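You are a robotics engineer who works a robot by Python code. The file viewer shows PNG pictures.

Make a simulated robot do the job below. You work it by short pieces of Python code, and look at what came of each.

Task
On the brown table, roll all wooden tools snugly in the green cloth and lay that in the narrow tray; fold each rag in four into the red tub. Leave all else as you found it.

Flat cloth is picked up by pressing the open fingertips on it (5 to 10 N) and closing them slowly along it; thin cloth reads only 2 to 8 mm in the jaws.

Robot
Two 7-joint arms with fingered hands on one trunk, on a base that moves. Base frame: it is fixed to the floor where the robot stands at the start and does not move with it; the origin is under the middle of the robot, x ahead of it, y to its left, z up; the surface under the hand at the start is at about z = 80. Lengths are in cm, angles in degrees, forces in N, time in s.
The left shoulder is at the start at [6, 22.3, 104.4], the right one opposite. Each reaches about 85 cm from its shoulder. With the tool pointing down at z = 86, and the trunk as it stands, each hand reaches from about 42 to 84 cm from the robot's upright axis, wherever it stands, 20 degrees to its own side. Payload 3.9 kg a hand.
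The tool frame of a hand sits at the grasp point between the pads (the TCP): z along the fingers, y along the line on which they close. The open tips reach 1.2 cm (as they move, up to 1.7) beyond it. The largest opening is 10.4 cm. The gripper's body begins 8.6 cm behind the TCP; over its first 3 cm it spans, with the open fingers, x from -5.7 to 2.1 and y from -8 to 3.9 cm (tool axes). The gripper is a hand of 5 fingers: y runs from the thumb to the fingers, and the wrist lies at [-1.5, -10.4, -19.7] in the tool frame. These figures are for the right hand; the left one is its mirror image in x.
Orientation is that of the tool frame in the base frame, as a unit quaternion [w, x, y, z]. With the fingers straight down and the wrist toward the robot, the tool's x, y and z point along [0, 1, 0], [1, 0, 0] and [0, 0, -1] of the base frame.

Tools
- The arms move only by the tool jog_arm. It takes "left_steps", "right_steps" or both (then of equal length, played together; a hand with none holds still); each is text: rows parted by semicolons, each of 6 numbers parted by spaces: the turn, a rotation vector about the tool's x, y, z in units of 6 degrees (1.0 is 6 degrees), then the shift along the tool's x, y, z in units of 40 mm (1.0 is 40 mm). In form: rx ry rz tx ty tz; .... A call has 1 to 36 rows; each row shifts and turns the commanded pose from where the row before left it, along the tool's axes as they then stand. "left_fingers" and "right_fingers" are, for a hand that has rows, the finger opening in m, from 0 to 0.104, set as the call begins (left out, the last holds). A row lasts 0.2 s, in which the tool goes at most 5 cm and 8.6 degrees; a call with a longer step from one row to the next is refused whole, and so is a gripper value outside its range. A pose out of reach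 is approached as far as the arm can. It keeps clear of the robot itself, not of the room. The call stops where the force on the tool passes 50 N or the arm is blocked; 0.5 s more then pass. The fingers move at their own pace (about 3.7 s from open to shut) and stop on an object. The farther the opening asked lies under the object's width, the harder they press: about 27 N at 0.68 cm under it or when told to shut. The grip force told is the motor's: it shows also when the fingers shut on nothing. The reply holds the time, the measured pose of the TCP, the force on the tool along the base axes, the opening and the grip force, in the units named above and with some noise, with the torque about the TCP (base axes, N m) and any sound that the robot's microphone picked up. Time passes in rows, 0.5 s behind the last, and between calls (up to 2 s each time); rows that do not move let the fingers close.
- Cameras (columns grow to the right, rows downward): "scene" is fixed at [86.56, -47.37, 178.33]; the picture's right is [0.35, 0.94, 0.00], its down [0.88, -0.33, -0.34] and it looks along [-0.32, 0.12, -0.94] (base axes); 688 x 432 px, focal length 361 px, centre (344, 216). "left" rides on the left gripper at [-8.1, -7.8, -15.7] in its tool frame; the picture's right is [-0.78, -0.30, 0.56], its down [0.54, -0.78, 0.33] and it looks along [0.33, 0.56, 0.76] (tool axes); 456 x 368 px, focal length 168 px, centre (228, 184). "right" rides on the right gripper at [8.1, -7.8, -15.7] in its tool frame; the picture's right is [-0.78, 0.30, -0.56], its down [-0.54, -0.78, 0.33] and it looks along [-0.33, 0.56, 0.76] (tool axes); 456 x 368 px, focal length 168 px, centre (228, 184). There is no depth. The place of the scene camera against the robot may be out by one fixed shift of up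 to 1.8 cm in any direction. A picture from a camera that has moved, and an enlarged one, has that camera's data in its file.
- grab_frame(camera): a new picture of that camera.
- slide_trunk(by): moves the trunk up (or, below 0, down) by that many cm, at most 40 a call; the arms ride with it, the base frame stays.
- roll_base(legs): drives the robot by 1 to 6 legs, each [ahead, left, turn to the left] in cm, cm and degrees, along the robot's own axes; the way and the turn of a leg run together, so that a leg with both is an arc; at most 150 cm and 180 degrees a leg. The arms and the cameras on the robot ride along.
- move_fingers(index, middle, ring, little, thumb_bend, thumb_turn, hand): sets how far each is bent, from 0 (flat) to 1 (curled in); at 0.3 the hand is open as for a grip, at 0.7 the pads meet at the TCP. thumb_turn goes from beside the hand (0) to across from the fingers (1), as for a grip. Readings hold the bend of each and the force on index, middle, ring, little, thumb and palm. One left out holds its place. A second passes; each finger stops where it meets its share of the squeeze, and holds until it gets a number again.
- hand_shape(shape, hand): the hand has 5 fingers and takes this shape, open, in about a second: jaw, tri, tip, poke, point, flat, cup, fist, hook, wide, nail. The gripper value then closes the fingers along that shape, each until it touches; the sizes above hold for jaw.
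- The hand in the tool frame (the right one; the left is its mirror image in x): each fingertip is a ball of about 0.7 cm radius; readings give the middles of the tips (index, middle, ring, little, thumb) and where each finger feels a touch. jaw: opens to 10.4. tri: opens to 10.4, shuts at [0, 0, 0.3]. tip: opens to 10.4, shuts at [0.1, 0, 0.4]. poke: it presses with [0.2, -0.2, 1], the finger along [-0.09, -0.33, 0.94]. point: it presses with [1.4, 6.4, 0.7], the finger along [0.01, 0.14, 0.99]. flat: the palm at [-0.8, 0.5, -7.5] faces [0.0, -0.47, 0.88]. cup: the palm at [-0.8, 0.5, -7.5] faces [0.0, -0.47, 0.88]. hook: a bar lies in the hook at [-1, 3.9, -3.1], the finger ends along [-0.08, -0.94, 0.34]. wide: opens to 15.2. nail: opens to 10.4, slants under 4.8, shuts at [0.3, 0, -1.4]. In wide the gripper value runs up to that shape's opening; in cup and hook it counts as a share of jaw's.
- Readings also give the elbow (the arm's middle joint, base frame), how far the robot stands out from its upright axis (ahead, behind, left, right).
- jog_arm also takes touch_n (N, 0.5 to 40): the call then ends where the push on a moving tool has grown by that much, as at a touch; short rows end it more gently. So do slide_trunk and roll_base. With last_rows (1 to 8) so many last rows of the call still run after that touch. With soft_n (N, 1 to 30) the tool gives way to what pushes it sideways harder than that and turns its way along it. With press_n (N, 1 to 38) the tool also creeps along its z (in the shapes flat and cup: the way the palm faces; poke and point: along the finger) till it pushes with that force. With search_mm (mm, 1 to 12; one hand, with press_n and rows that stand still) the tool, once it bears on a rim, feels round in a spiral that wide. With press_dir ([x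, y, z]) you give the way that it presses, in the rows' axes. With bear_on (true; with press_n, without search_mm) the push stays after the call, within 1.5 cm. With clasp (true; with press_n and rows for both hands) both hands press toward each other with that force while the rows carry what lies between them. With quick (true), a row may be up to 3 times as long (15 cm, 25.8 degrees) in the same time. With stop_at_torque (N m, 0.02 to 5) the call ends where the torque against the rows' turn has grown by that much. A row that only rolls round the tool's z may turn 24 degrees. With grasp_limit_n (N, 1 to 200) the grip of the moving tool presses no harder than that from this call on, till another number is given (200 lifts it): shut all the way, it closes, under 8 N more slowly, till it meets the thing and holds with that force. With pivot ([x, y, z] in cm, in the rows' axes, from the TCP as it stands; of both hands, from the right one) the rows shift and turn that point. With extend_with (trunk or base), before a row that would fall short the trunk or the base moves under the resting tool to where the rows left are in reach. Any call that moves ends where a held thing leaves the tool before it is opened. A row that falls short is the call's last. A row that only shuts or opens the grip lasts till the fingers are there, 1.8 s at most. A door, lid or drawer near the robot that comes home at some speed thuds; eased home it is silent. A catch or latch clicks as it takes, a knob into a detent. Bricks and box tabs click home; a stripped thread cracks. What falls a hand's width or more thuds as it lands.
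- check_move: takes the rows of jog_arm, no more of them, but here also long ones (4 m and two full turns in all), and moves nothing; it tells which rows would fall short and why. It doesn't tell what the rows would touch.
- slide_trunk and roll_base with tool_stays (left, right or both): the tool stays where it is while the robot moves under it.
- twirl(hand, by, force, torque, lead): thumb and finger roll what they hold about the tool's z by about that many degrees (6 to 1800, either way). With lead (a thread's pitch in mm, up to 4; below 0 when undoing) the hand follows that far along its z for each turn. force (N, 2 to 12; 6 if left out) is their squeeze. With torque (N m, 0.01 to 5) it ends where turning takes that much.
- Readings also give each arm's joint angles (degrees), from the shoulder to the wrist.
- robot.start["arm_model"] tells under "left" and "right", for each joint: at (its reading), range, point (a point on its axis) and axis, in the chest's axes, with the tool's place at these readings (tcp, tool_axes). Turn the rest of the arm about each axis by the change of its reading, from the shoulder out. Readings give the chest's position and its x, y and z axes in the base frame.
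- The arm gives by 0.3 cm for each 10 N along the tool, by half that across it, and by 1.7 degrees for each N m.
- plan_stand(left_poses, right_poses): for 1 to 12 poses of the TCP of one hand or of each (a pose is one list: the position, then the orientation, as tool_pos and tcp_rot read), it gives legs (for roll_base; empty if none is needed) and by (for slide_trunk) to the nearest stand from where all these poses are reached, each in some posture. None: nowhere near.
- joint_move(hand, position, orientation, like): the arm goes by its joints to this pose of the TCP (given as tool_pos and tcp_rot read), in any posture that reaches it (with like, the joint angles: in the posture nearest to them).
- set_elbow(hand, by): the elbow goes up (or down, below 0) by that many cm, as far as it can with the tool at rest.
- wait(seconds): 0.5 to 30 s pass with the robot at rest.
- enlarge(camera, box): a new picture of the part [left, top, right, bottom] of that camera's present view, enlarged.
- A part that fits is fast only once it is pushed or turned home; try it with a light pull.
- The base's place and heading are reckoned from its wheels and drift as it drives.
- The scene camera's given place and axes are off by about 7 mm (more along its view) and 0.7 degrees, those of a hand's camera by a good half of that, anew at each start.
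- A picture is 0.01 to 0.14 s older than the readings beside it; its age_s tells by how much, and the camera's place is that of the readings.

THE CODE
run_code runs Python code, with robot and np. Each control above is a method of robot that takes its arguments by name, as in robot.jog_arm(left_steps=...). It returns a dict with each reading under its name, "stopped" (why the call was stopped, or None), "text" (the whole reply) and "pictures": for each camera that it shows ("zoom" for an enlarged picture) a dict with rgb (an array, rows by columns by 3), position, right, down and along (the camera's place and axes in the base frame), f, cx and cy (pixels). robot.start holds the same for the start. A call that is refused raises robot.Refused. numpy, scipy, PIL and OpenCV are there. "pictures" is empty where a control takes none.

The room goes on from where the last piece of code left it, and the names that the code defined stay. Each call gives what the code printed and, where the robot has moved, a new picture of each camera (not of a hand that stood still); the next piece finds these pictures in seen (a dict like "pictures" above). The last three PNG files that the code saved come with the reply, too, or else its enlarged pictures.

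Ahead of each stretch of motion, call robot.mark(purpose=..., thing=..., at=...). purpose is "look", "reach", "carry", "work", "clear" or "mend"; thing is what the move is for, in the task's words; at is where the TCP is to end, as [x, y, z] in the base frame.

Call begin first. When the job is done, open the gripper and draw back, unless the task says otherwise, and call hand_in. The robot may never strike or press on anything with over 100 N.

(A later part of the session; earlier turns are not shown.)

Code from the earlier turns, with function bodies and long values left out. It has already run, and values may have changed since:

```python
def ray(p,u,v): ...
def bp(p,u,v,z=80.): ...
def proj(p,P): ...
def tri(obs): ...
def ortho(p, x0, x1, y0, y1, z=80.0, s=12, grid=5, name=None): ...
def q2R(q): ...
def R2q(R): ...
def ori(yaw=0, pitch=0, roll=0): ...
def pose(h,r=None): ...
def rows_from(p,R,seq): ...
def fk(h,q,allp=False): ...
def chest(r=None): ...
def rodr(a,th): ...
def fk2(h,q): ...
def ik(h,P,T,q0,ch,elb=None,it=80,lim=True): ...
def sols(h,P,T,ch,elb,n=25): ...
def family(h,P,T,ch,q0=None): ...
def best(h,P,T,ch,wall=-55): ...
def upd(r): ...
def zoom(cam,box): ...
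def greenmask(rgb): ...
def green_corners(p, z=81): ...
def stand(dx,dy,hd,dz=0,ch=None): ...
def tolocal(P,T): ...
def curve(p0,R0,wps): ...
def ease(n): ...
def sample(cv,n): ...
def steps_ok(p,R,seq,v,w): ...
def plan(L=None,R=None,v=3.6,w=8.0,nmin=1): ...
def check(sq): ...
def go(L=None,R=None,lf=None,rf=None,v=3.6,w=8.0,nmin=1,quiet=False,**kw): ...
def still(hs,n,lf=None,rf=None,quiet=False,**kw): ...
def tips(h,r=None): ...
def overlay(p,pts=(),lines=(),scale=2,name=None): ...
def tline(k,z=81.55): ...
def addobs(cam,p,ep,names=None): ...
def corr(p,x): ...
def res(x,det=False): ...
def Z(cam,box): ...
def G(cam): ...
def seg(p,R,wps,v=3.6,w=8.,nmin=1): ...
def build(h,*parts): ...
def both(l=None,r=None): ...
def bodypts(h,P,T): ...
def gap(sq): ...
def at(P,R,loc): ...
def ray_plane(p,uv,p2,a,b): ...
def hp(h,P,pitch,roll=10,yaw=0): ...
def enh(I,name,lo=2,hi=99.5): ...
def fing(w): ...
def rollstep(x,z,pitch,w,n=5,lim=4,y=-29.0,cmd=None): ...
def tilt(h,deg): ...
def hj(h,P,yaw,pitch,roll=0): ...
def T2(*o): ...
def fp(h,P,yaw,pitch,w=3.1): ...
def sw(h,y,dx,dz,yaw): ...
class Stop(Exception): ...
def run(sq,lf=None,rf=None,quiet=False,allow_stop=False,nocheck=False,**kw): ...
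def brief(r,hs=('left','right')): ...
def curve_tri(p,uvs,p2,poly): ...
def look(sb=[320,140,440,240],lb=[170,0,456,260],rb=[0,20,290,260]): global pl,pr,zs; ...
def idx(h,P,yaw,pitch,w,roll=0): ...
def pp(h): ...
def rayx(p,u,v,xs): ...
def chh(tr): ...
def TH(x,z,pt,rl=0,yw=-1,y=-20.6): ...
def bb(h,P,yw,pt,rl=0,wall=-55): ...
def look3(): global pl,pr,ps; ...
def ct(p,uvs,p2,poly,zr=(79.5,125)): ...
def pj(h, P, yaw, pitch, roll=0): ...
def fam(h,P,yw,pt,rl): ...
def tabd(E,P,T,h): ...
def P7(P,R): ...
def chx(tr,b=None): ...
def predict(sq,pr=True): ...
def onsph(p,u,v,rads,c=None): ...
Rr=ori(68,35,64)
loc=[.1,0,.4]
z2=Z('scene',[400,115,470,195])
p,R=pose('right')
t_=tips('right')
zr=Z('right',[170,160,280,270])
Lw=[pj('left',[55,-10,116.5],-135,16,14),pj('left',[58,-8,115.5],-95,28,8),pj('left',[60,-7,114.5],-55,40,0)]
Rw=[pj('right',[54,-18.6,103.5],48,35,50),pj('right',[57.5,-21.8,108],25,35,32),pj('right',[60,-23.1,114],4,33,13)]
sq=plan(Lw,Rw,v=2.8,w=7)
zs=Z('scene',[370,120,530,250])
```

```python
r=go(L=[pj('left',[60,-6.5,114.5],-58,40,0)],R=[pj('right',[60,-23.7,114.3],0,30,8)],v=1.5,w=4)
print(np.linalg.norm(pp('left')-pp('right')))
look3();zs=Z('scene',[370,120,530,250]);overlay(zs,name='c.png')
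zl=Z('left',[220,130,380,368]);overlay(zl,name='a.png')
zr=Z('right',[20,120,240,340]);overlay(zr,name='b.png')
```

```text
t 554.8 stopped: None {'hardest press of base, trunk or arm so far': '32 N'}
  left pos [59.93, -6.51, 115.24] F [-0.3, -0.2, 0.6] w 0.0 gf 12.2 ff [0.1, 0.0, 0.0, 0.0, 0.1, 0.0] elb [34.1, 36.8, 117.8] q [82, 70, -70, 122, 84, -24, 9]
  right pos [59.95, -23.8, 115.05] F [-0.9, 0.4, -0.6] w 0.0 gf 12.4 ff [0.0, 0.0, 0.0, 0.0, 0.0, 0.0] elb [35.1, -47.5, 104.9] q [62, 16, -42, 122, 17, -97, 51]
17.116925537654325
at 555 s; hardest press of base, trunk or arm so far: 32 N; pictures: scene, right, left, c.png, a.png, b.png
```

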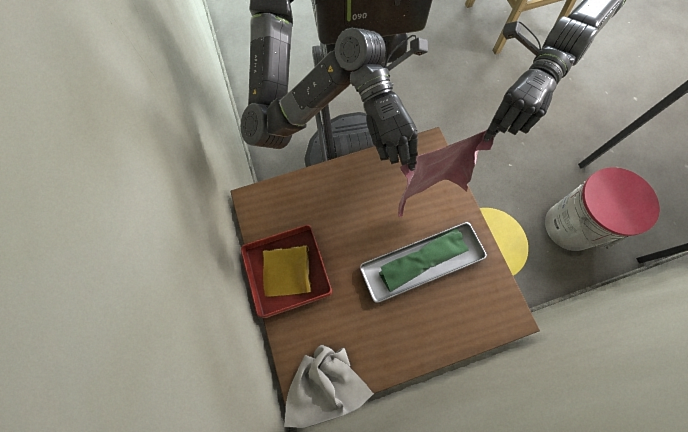

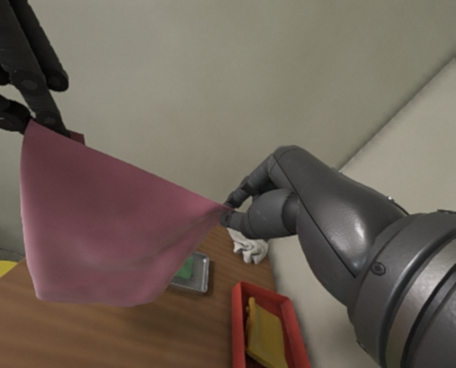

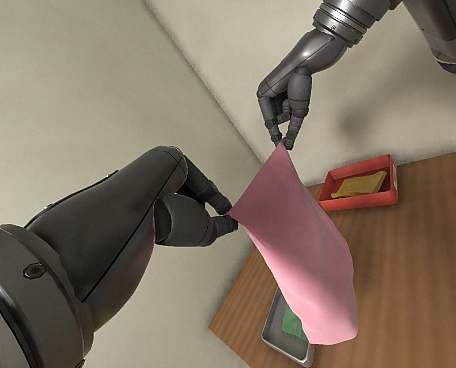

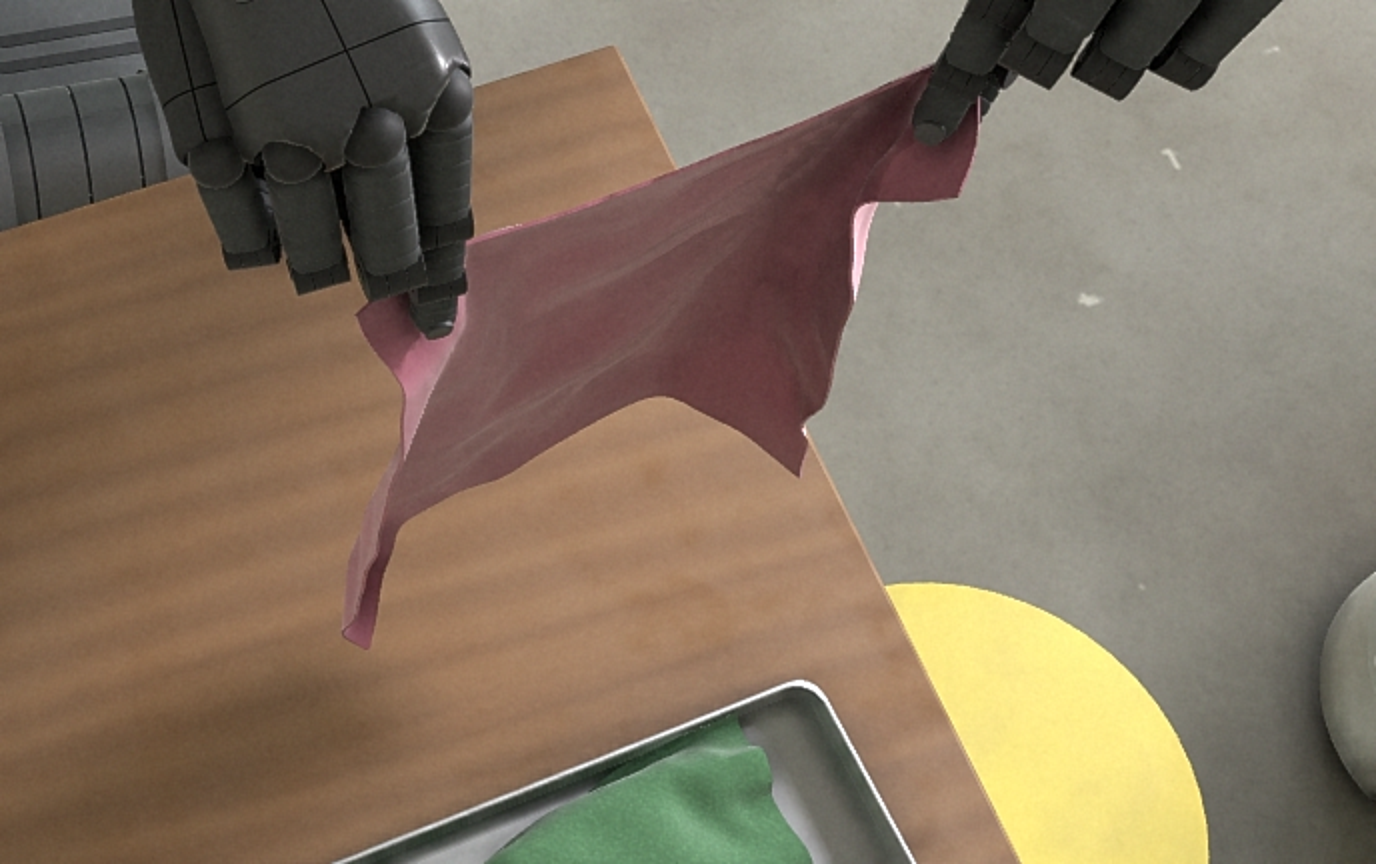

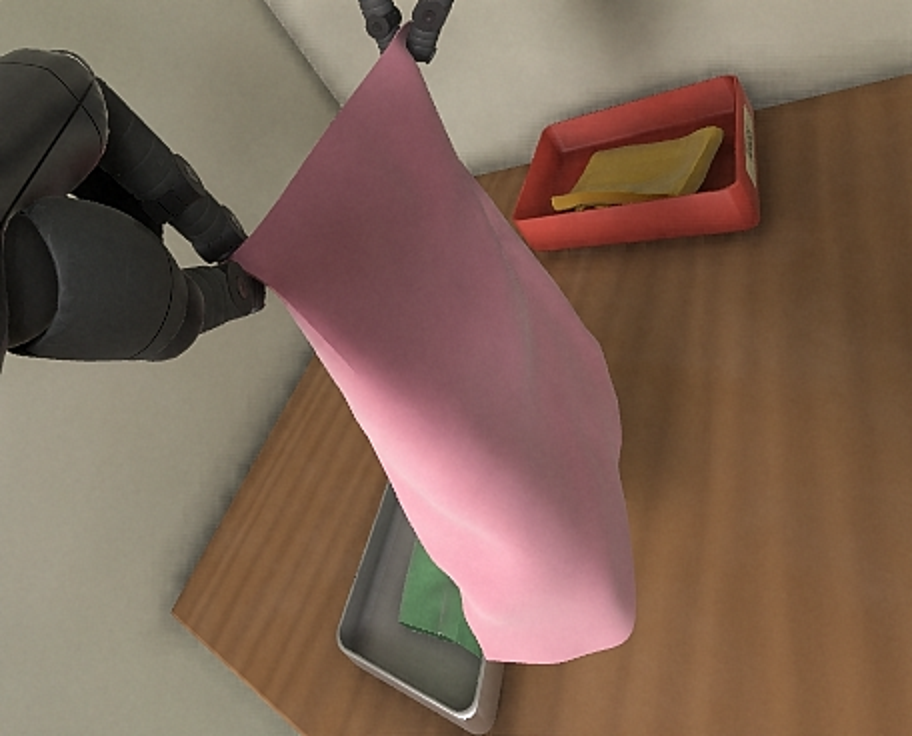

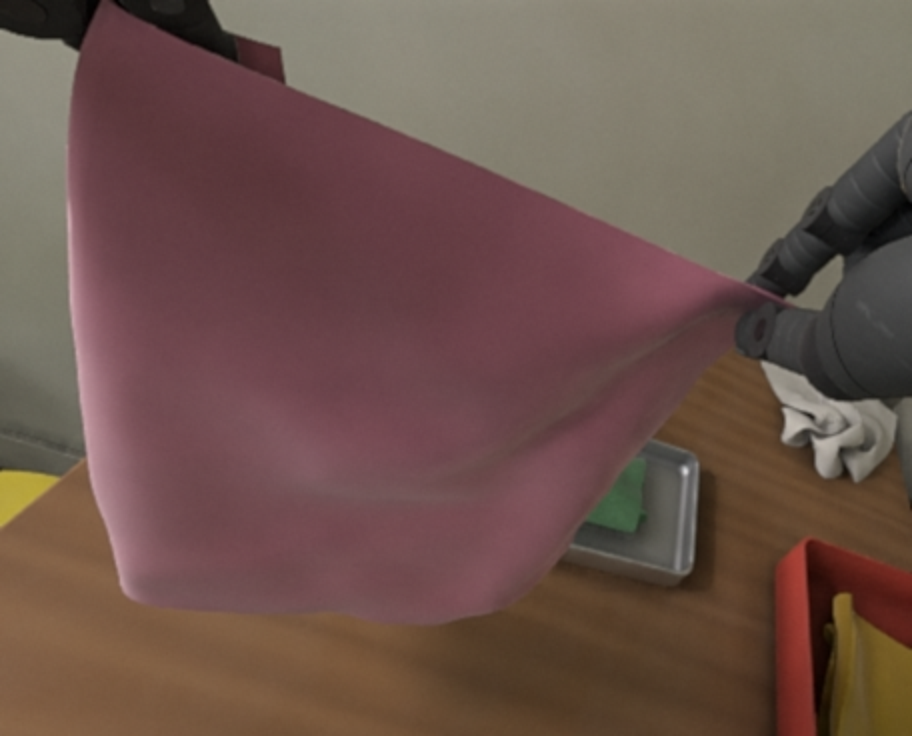

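```python
print('BL',T2((zs,799,477),(zl,487,660)))
print(ct(zs,[(745,430),(700,408),(660,396),(580,428),(500,478),(440,500),(400,525)],zr,[(125,595),(150,606),(240,611),(330,613),(420,624),(500,608),(550,570)],zr=(84,105)))
print('BR',onsph(zs,369,650,(22,24,26),pp('right')))
print(pp('left'),pp('right'))
```

```text
BL ([62.56, -4.64, 91.85], [0.1, 0.1])
[([59.3, -4.8, 89.7], 67), ([58.1, -6.5, 90.7], 32), ([57.3, -8.0, 91.2], 0), ([57.5, -11.6, 91.3], 0), ([58.3, -15.3, 91.0], 0), ([58.4, -18.0, 91.3], 0), ([58.9, -19.9, 91.4], 0)]
BR [[63.5, -23.4, 92.6], [62.9, -22.8, 90.5], [62.4, -22.2, 88.5]]
[ 59.97498805  -6.58006013 114.52371259] [ 59.90638357 -23.69583837 114.33778658]
at 555 s; hardest press of base, trunk or arm so far: 32 N; pictures: none, as the robot has not moved
```

```python
ch=chest()
Lw=[pj('left',[64.5,-7.5,104.2],-58,40,0),pj('left',[61,-7.5,101.2],-58,40,0),pj('left',[56,-7.5,97.4],-58,40,0),pj('left',[51.3,-7.5,93.5],-58,40,0)]
Rw=[pj('right',[64.5,-24.7,104.2],2,25,8),pj('right',[61,-24.7,101.2],3,21,8),pj('right',[56,-24.7,97.4],4,14,8),pj('right',[51.3,-24.7,93.5],5,6,8)]
sq=plan(Lw,Rw,v=1.6,w=6);predict(sq);print(gap(sq))
robot.mark(purpose='work',thing='pink rag: first fold, lay the lower half down',at=[51.5,-24.7,94.1])
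r=run(sq)
look3();zs=Z('scene',[350,130,490,240]);overlay(zs,name='c.png')
```

```text
left n 25 err 0.0 margin 14.0 elb ymin 35.0 table 27.3 (now 45.1) end [ 17.  65. -43. 130.  27. -12.  29.] [ 27.  37. 105.]
right n 25 err 0.0 margin 18.0 elb ymin -51.7 table 19.8 (now 24.9) end [ 40.  28. -46. 126.  27. -89.  50.] [ 25. -52.  97.]
(np.float64(14.3), 0)
t 561.4 stopped: None {'hardest press of base, trunk or arm so far': '32 N'}
  left pos [51.26, -7.5, 94.18] F [0.2, -0.2, 0.1] w 0.0 gf 12.1 ff [0.0, 0.0, 0.1, 0.0, 0.1, 0.0] elb [26.8, 37.1, 105.4] q [17, 65, -43, 130, 30, -12, 27]
  right pos [51.78, -24.77, 94.11] F [-0.6, -0.3, -0.6] w 0.0 gf 11.8 ff [0.0, 0.0, 0.0, 0.0, 0.0, 0.1] elb [25.5, -51.9, 97.0] q [40, 28, -47, 126, 26, -90, 50]
at 562 s; hardest press of base, trunk or arm so far: 32 N; pictures: scene, right, left, a.png, b.png, c.png
```

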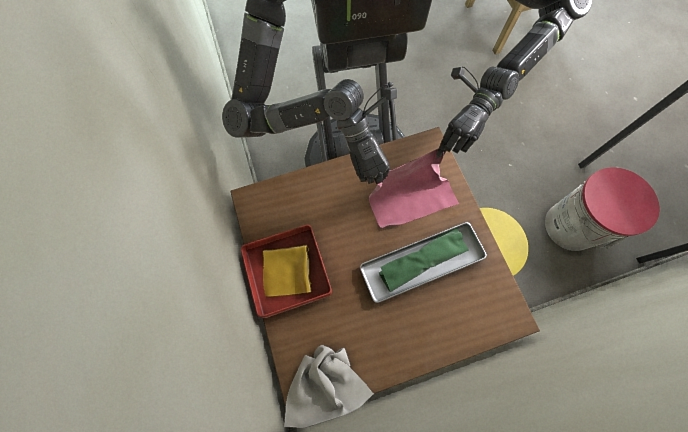

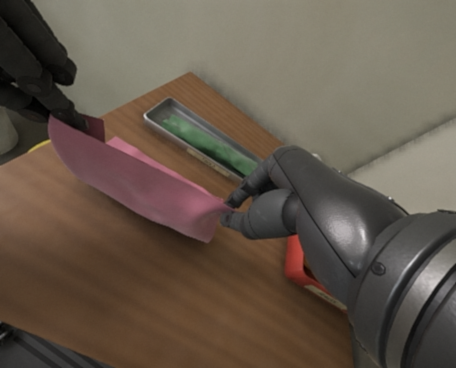

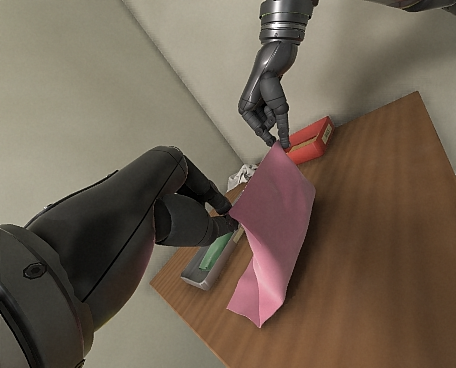

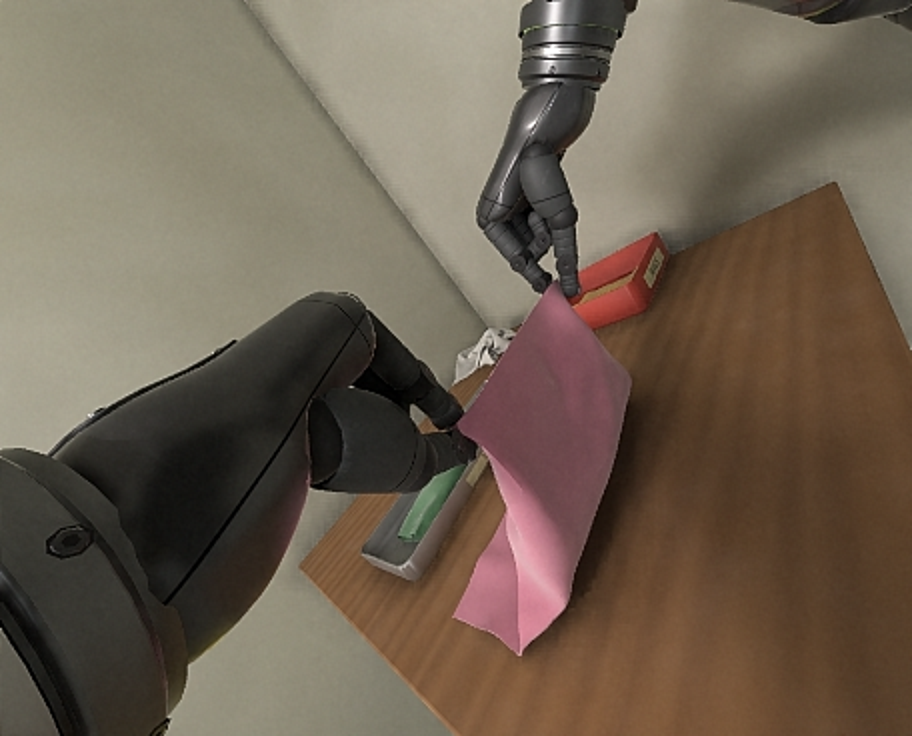

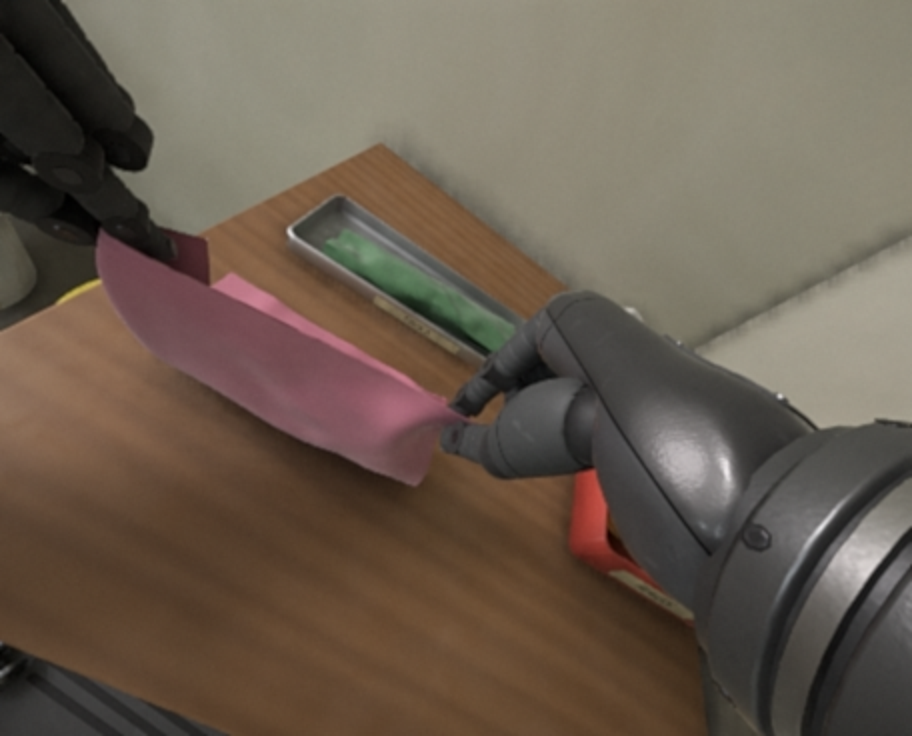

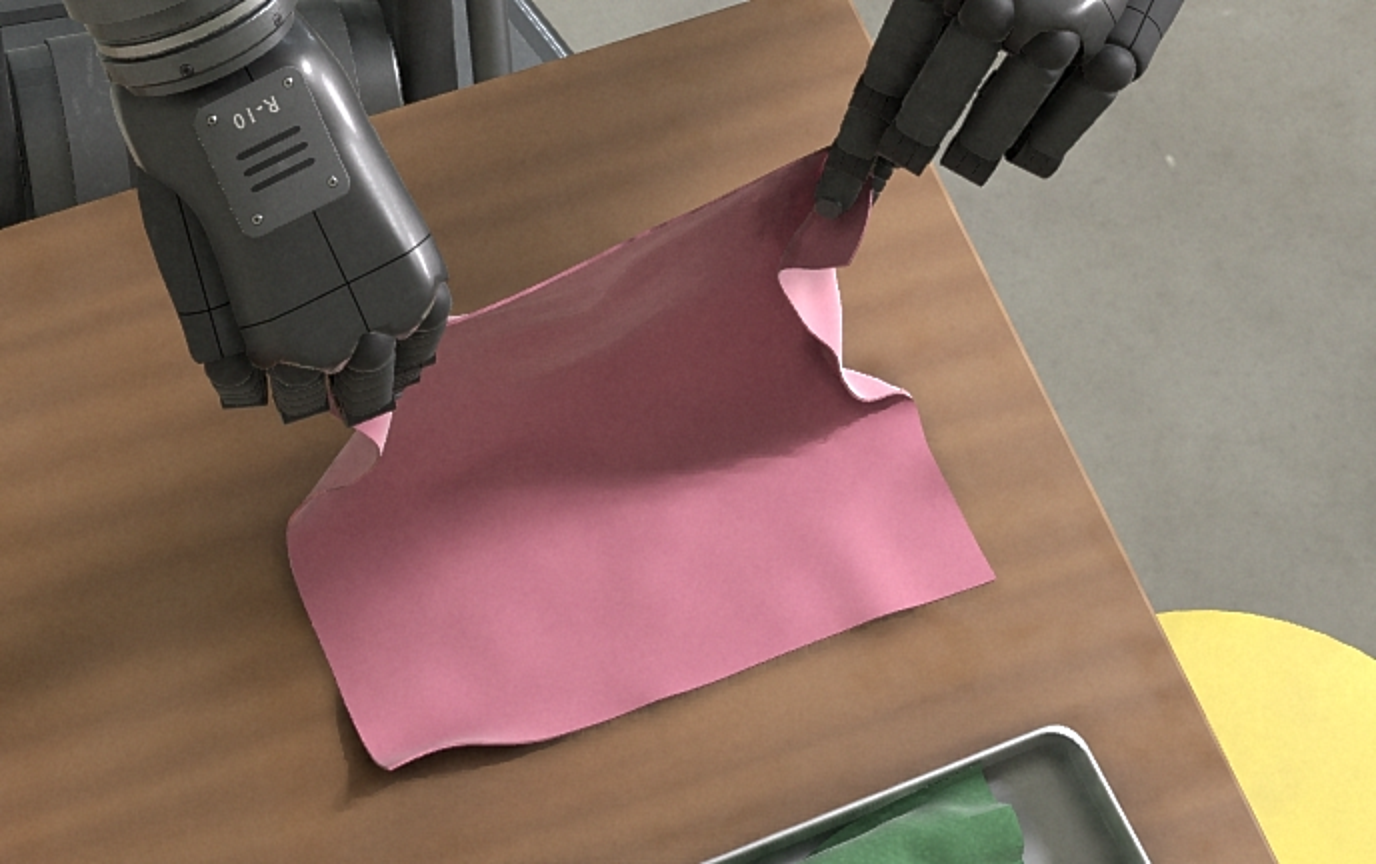

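```python
print('BL',bp(zs,995/2,579/2,80.3).round(1),'BR',bp(zs,388/2,770/2,81.3).round(1))
Lw=[pj('left',[48,-7.5,90.2],-58,37,0),pj('left',[45.5,-7.5,86.5],-58,34,0)]
Rw=[pj('right',[48,-24.7,90.2],6,0,8),pj('right',[45.5,-24.7,86.5],8,-6,8)]
sq=plan(Lw,Rw,v=1.2,w=5);predict(sq);print(gap(sq),check(sq))
r=run(sq)
look3();zs=Z('scene',[350,130,490,240]);overlay(zs,name='c.png')
```

```text
BL [61.9 -2.8 80.3] BR [ 61.3 -26.7  81.3]
left n 10 err 0.0 margin 11.0 elb ymin 36.6 table 23.2 (now 27.4) end [  0.  60. -39. 132.  18. -16.  25.] [ 22.  37. 102.]
right n 10 err 0.0 margin 17.0 elb ymin -52.8 table 20.0 (now 19.8) end [ 34.  31. -50. 126.  32. -88.  47.] [ 22. -53.  96.]
(np.float64(14.2), 9) every row is in reach
t 564.0 stopped: None {'hardest press of base, trunk or arm so far': '32 N'}
  left pos [45.5, -7.48, 87.26] F [0.0, 0.1, 0.4] w 0.0 gf 12.0 ff [0.1, 0.0, 0.1, 0.1, 0.1, 0.0] elb [22.1, 36.4, 101.8] q [0, 60, -38, 132, 18, -15, 25]
  right pos [45.87, -24.69, 87.08] F [-0.3, -0.1, -0.4] w 0.0 gf 11.8 ff [0.0, 0.0, 0.1, 0.0, 0.0, 0.1] elb [21.9, -52.8, 95.4] q [33, 31, -50, 126, 31, -89, 48]
at 564 s; hardest press of base, trunk or arm so far: 32 N; pictures: scene, right, left, a.png, b.png, c.png
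```

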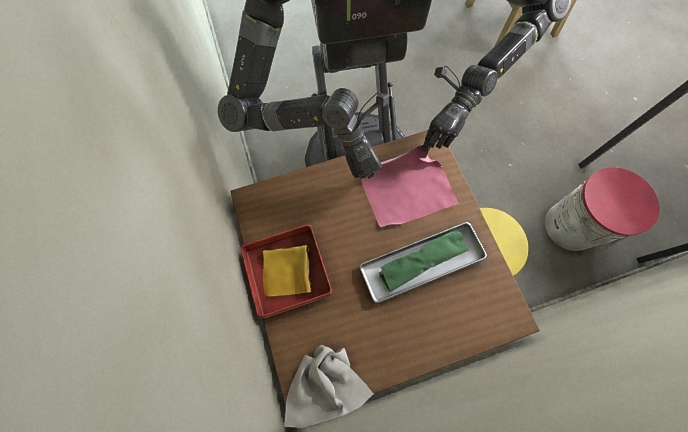

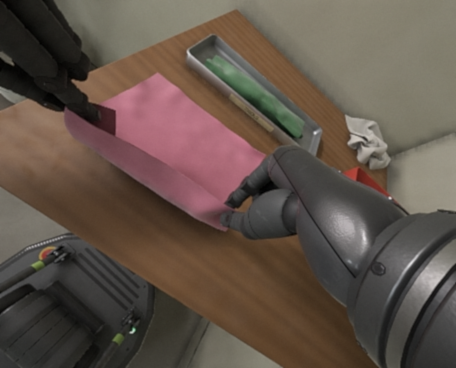

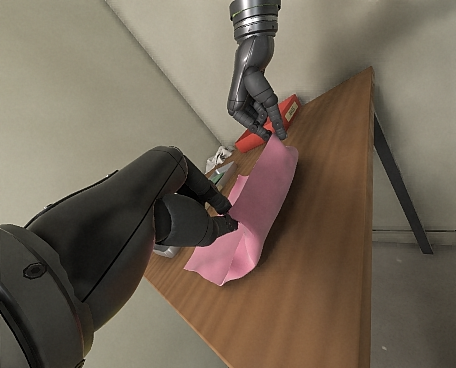

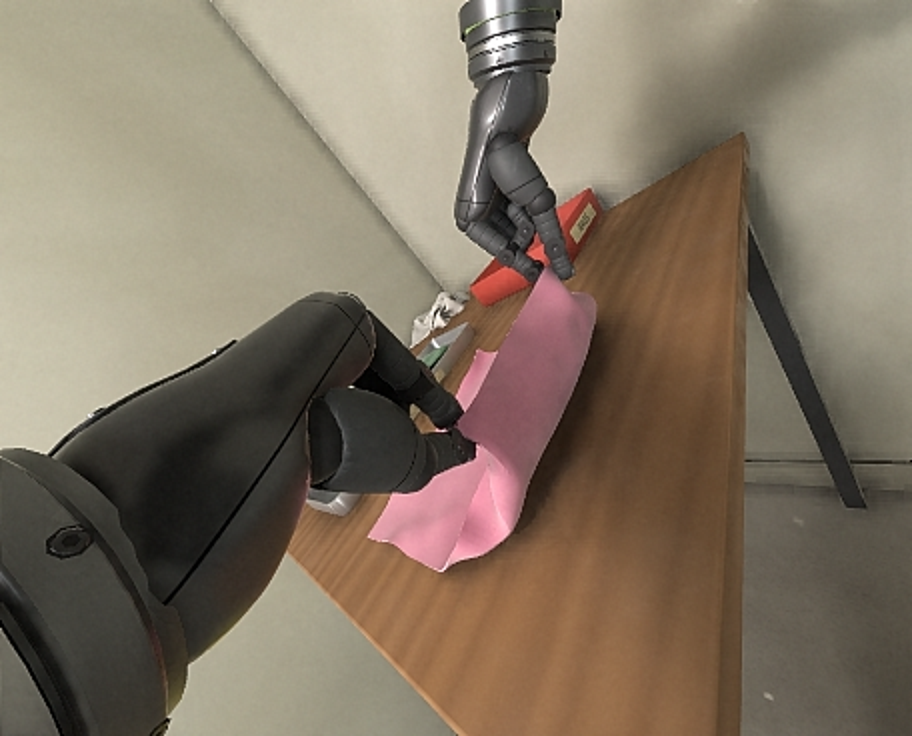

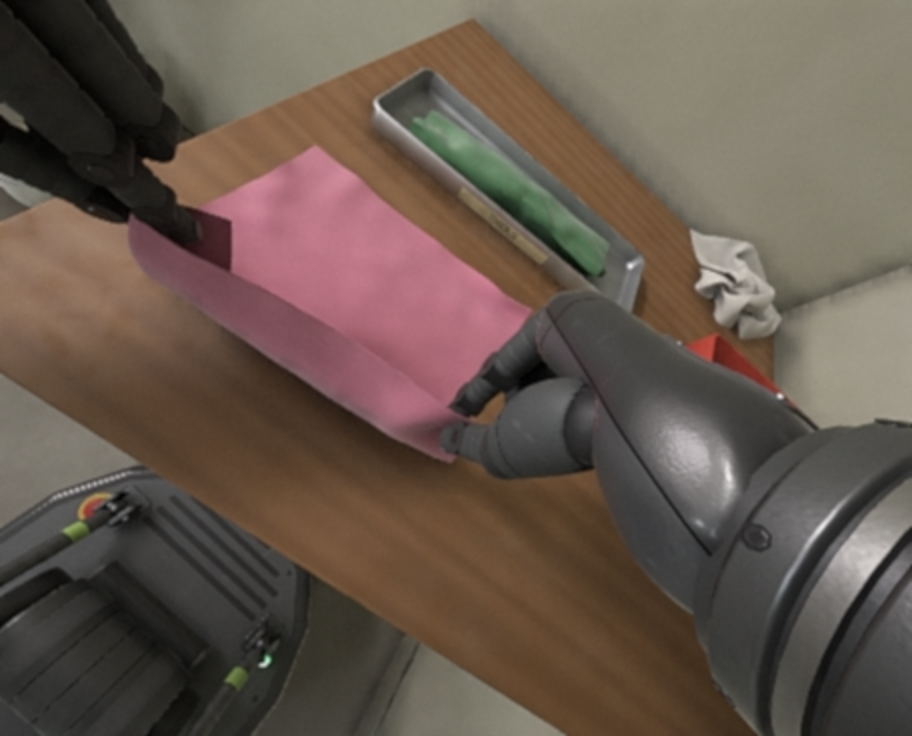

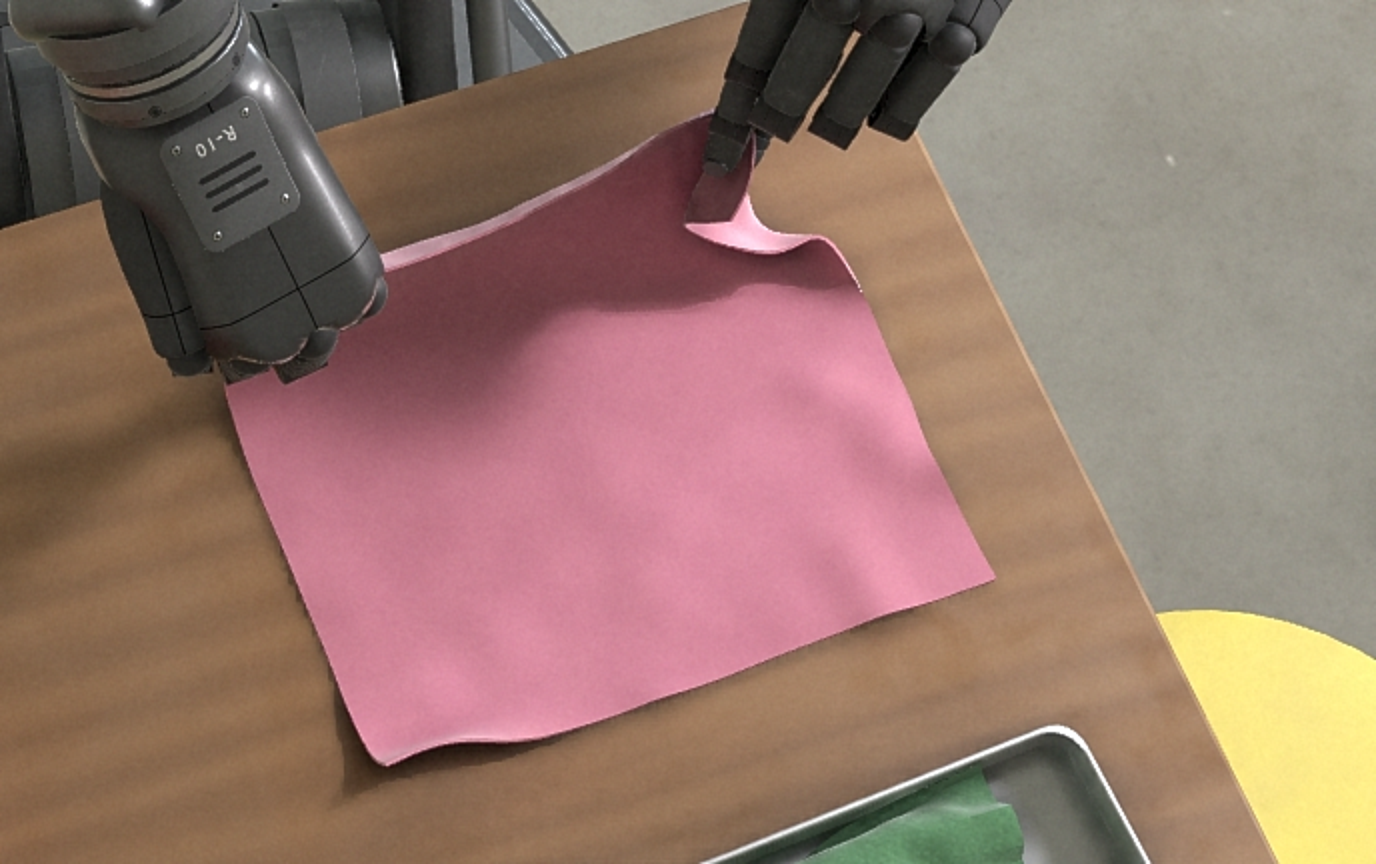

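```python
ch=chest();res=[]
for yl in (-25,-15,-5,5):
 for pl_ in (-10,10,25):
  for rl in (-10,0,10):
   for yr in (8,18,28):
    for pr_ in (-20,-6):
     for rr in (8,18):
        sq={'left':[pj('left',[52,-7.3,86.5],yl,pl_,rl)],'right':[pj('right',[52,-24.7,86.5],yr,pr_,rr)]}
        g=gap(sq)[0]
        if g>1.5:res.append((abs(yl-5)+abs(yr-5)+abs(pl_)*.5+(10-rl)*.6+(rr-8)*.3,yl,pl_,rl,yr,pr_,rr,float(g)))
res.sort();print(*res[:14],sep='\n')
z2=Z('scene',[400,130,460,180]);overlay(z2,name='c.png')
zl=Z('left',[190,190,280,295]);overlay(zl,name='a.png')
zr=Z('right',[40,80,140,160]);overlay(zr,name='b.png')
```

```text
(8.0, 5, 10, 10, 8, -20, 8, 4.7)
(11.0, 5, 10, 10, 8, -20, 18, 6.2)
(11.0, 5, 10, 10, 8, -6, 18, 3.3)
(14.0, 5, 10, 0, 8, -20, 8, 4.5)
(15.5, 5, 25, 10, 8, -20, 8, 9.3)
(15.5, 5, 25, 10, 8, -6, 8, 5.8)
(17.0, 5, -10, 0, 8, -20, 18, 3.2)
(17.0, 5, -10, 0, 8, -6, 18, 3.3)
(17.0, 5, 10, 0, 8, -20, 18, 6.7)
(17.0, 5, 10, 0, 8, -6, 18, 4.2)
(18.0, -5, 10, 10, 8, -20, 8, 6.4)
(18.0, -5, 10, 10, 8, -6, 8, 2.9)
(18.0, 5, 10, 10, 18, -20, 8, 4.0)
(18.5, 5, 25, 10, 8, -20, 18, 10.7)
at 564 s; hardest press of base, trunk or arm so far: 32 N; pictures: c.png, a.png, b.png
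```

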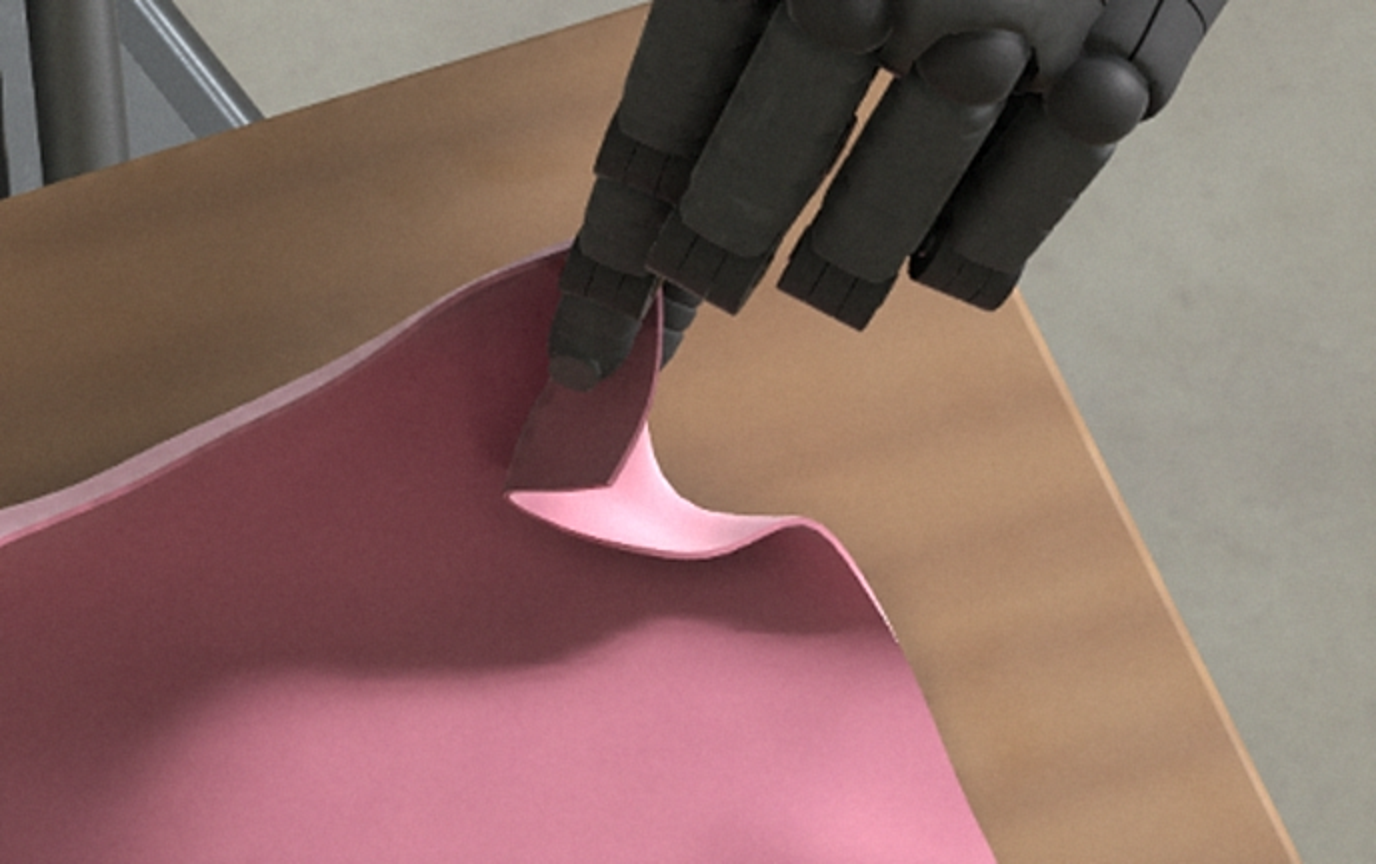

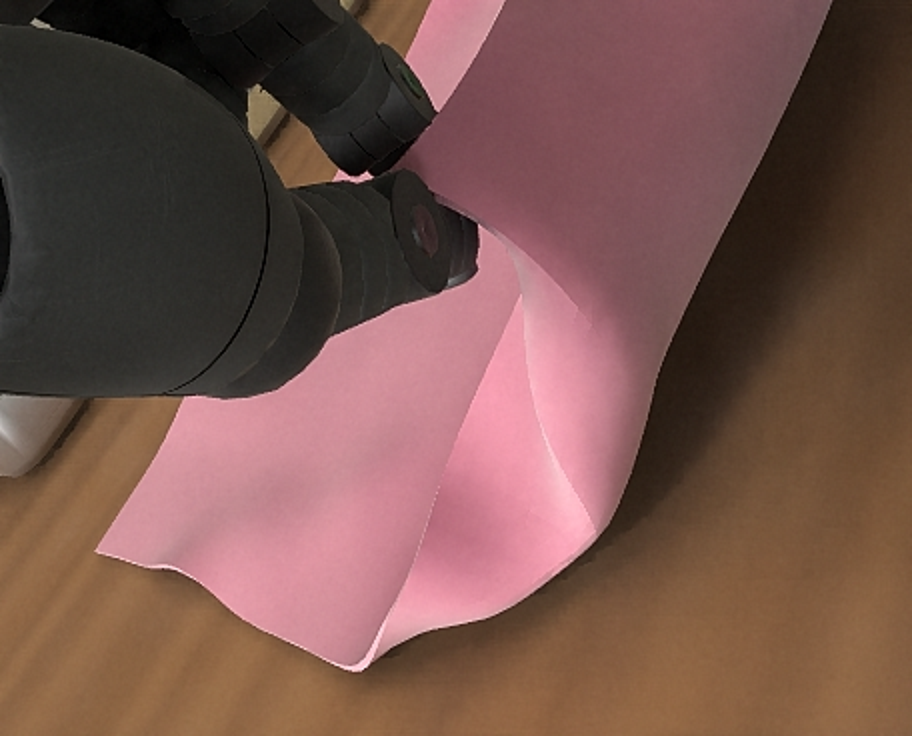

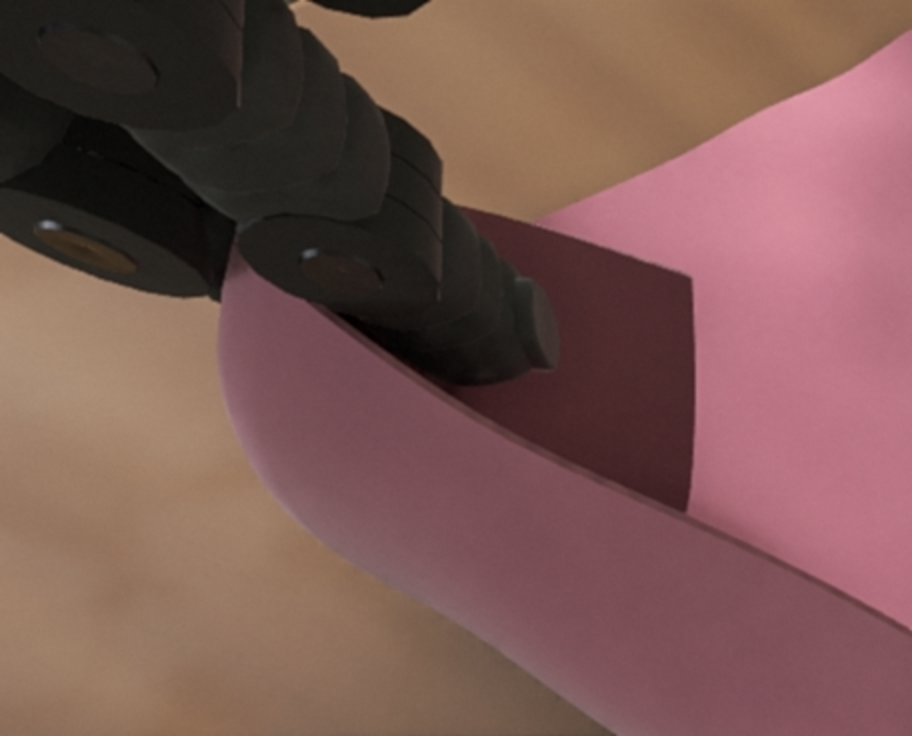

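```python
Lw=[pj('left',[48.5,-6.7,87.5],-30,14,0),pj('left',[53.5,-5.7,87.5],0,-2,2)]
Rw=[pj('right',[48.5,-24.6,87.5],8,-12,10),pj('right',[53.5,-24.4,87.5],8,-20,14)]
sq=plan(Lw,Rw,v=1.2,w=5.5);predict(sq);print(gap(sq),check(sq))
robot.mark(purpose='work',thing='pink rag: first fold, corners onto corners',at=[60,-24.4,83])
r=run(sq)
look3();zs=Z('scene',[350,130,490,240]);overlay(zs,name='c.png')
```

```text
left n 15 err 0.0 margin 5.0 elb ymin 16.8 table 18.3 (now 23.2) end [  25.   20.  -35.  124.    4. -108.   46.] [32. 17. 91.]
right n 15 err 0.0 margin 19.0 elb ymin -52.5 table 19.4 (now 20.5) end [ 47.  21. -46.  97.  50. -91.  35.] [ 29. -49.  98.]
(np.float64(4.5), 14) every row is in reach
t 568.1 stopped: None {'hardest press of base, trunk or arm so far': '32 N'}
  left pos [53.91, -5.75, 88.08] F [0.5, 0.3, 0.0] w 0.0 gf 12.3 ff [0.0, 0.0, 0.0, 0.0, 0.0, 0.0] elb [31.8, 17.0, 91.4] q [25, 20, -35, 124, 4, -108, 47]
  right pos [54.1, -24.44, 87.92] F [-0.4, -0.1, -0.1] w 0.0 gf 11.9 ff [0.1, 0.0, 0.0, 0.0, 0.0, 0.0] elb [29.4, -48.7, 98.2] q [47, 21, -46, 97, 50, -92, 35]
at 568 s; hardest press of base, trunk or arm so far: 32 N; pictures: scene, right, left, a.png, b.png, c.png
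```

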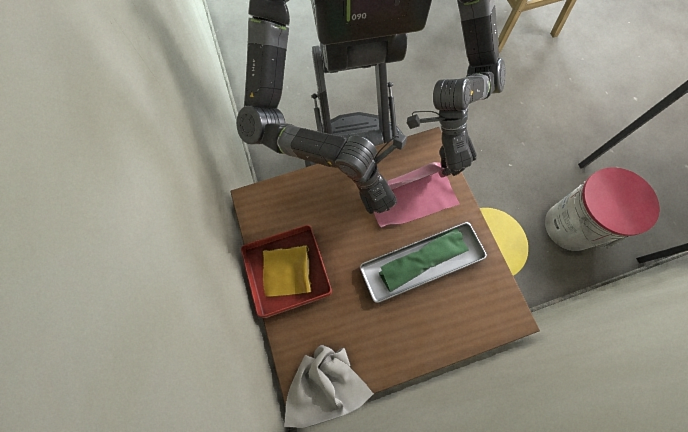

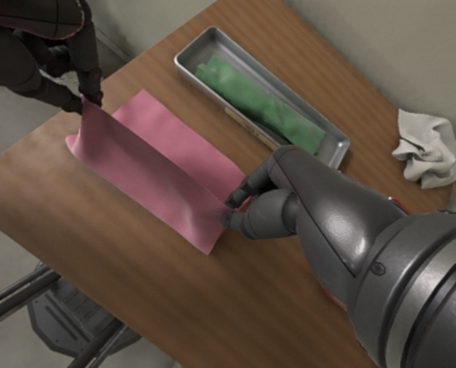

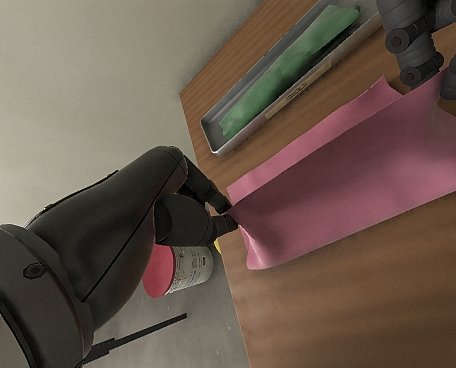

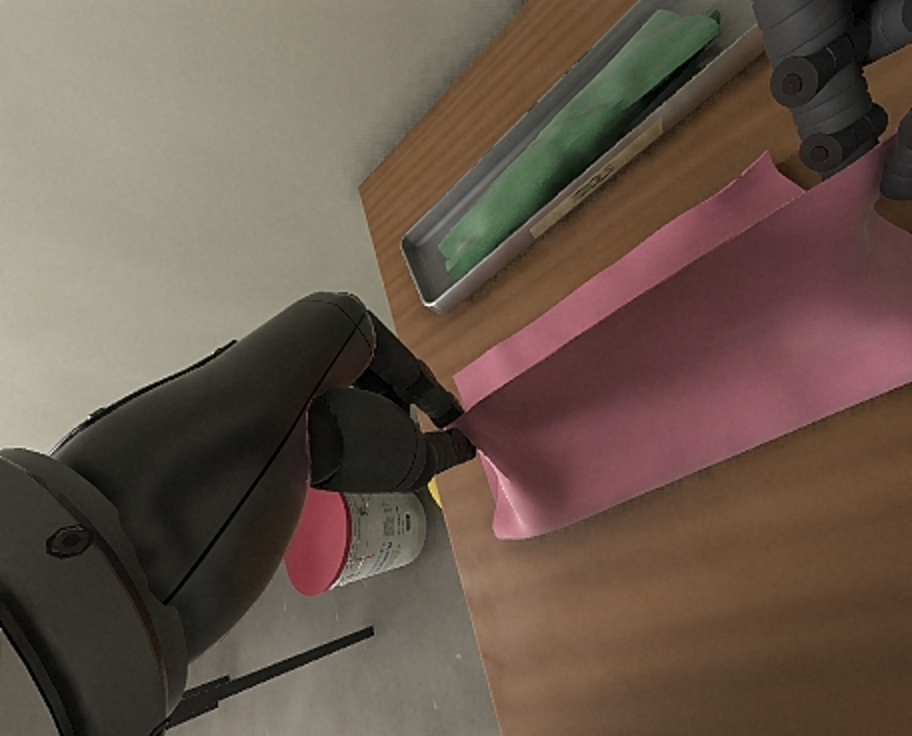

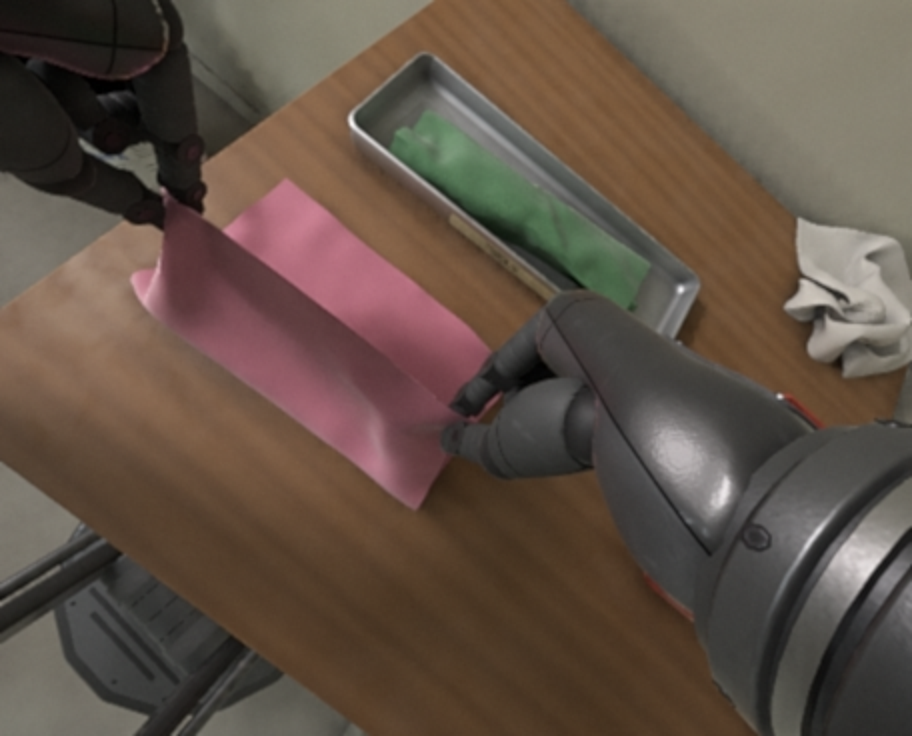

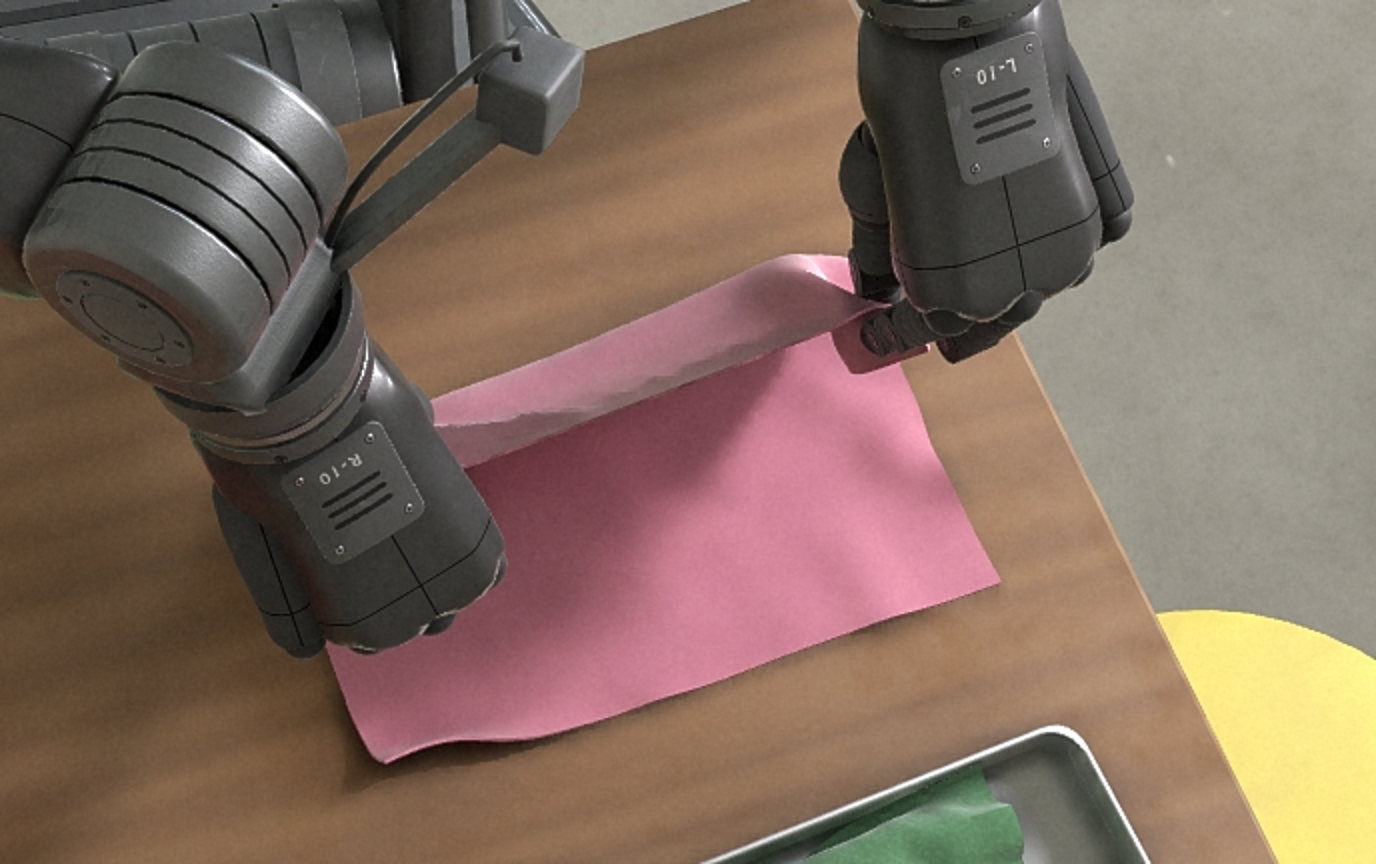

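```python
Lw=[pj('left',[57.3,-5.5,85.6],4,-6,5),pj('left',[59.9,-5.3,82.6],6,-8,8)]
Rw=[pj('right',[57,-24.3,85.6],7,-22,12),pj('right',[59.4,-24.2,82.4],6,-24,12)]
sq=plan(Lw,Rw,v=1.2,w=5.5);predict(sq);print(gap(sq),check(sq))
r=run(sq)
print(tips('left').round(1),tips('right').round(1))
look3();zs=Z('scene',[360,150,480,240]);overlay(zs,name='c.png')
```

```text
left n 9 err 0.0 margin 7.0 elb ymin 14.0 table 17.0 (now 18.5) end [  32.   16.  -36.  101.    3. -104.   46.] [35. 14. 93.]
right n 9 err 0.0 margin 24.0 elb ymin -48.4 table 19.3 (now 19.2) end [ 51.  12. -49.  73.  48. -85.  26.] [ 33. -45. 100.]
(np.float64(1.3), 8) every row is in reach
t 570.4 stopped: None {'hardest press of base, trunk or arm so far': '32 N'}
  left pos [60.42, -5.24, 83.07] F [0.6, 0.3, 0.2] w 0.0 gf 11.8 ff [0.0, 0.1, 0.0, 0.0, 0.0, 0.1] elb [35.0, 14.1, 92.8] q [32, 16, -36, 102, 4, -104, 47]
  right pos [60.07, -24.18, 82.75] F [-0.5, 0.0, -0.4] w 0.0 gf 12.1 ff [0.1, 0.0, 0.0, 0.0, 0.0, 0.0] elb [32.7, -44.6, 99.4] q [51, 12, -48, 74, 48, -85, 26]
[[60.7 -5.3 82.6]
 [61.  -5.3 89. ]
 [60.7 -3.6 89.9]
 [60.5 -2.5 90.5]
 [59.7 -5.  82.7]] [[ 60.2 -23.8  82.3]
 [ 62.5 -25.8  87.9]
 [ 62.7 -27.7  88.3]
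 [ 62.9 -28.9  88.6]
 [ 59.3 -24.4  82.6]]
at 570 s; hardest press of base, trunk or arm so far: 32 N; pictures: scene, right, left, a.png, b.png, c.png
```

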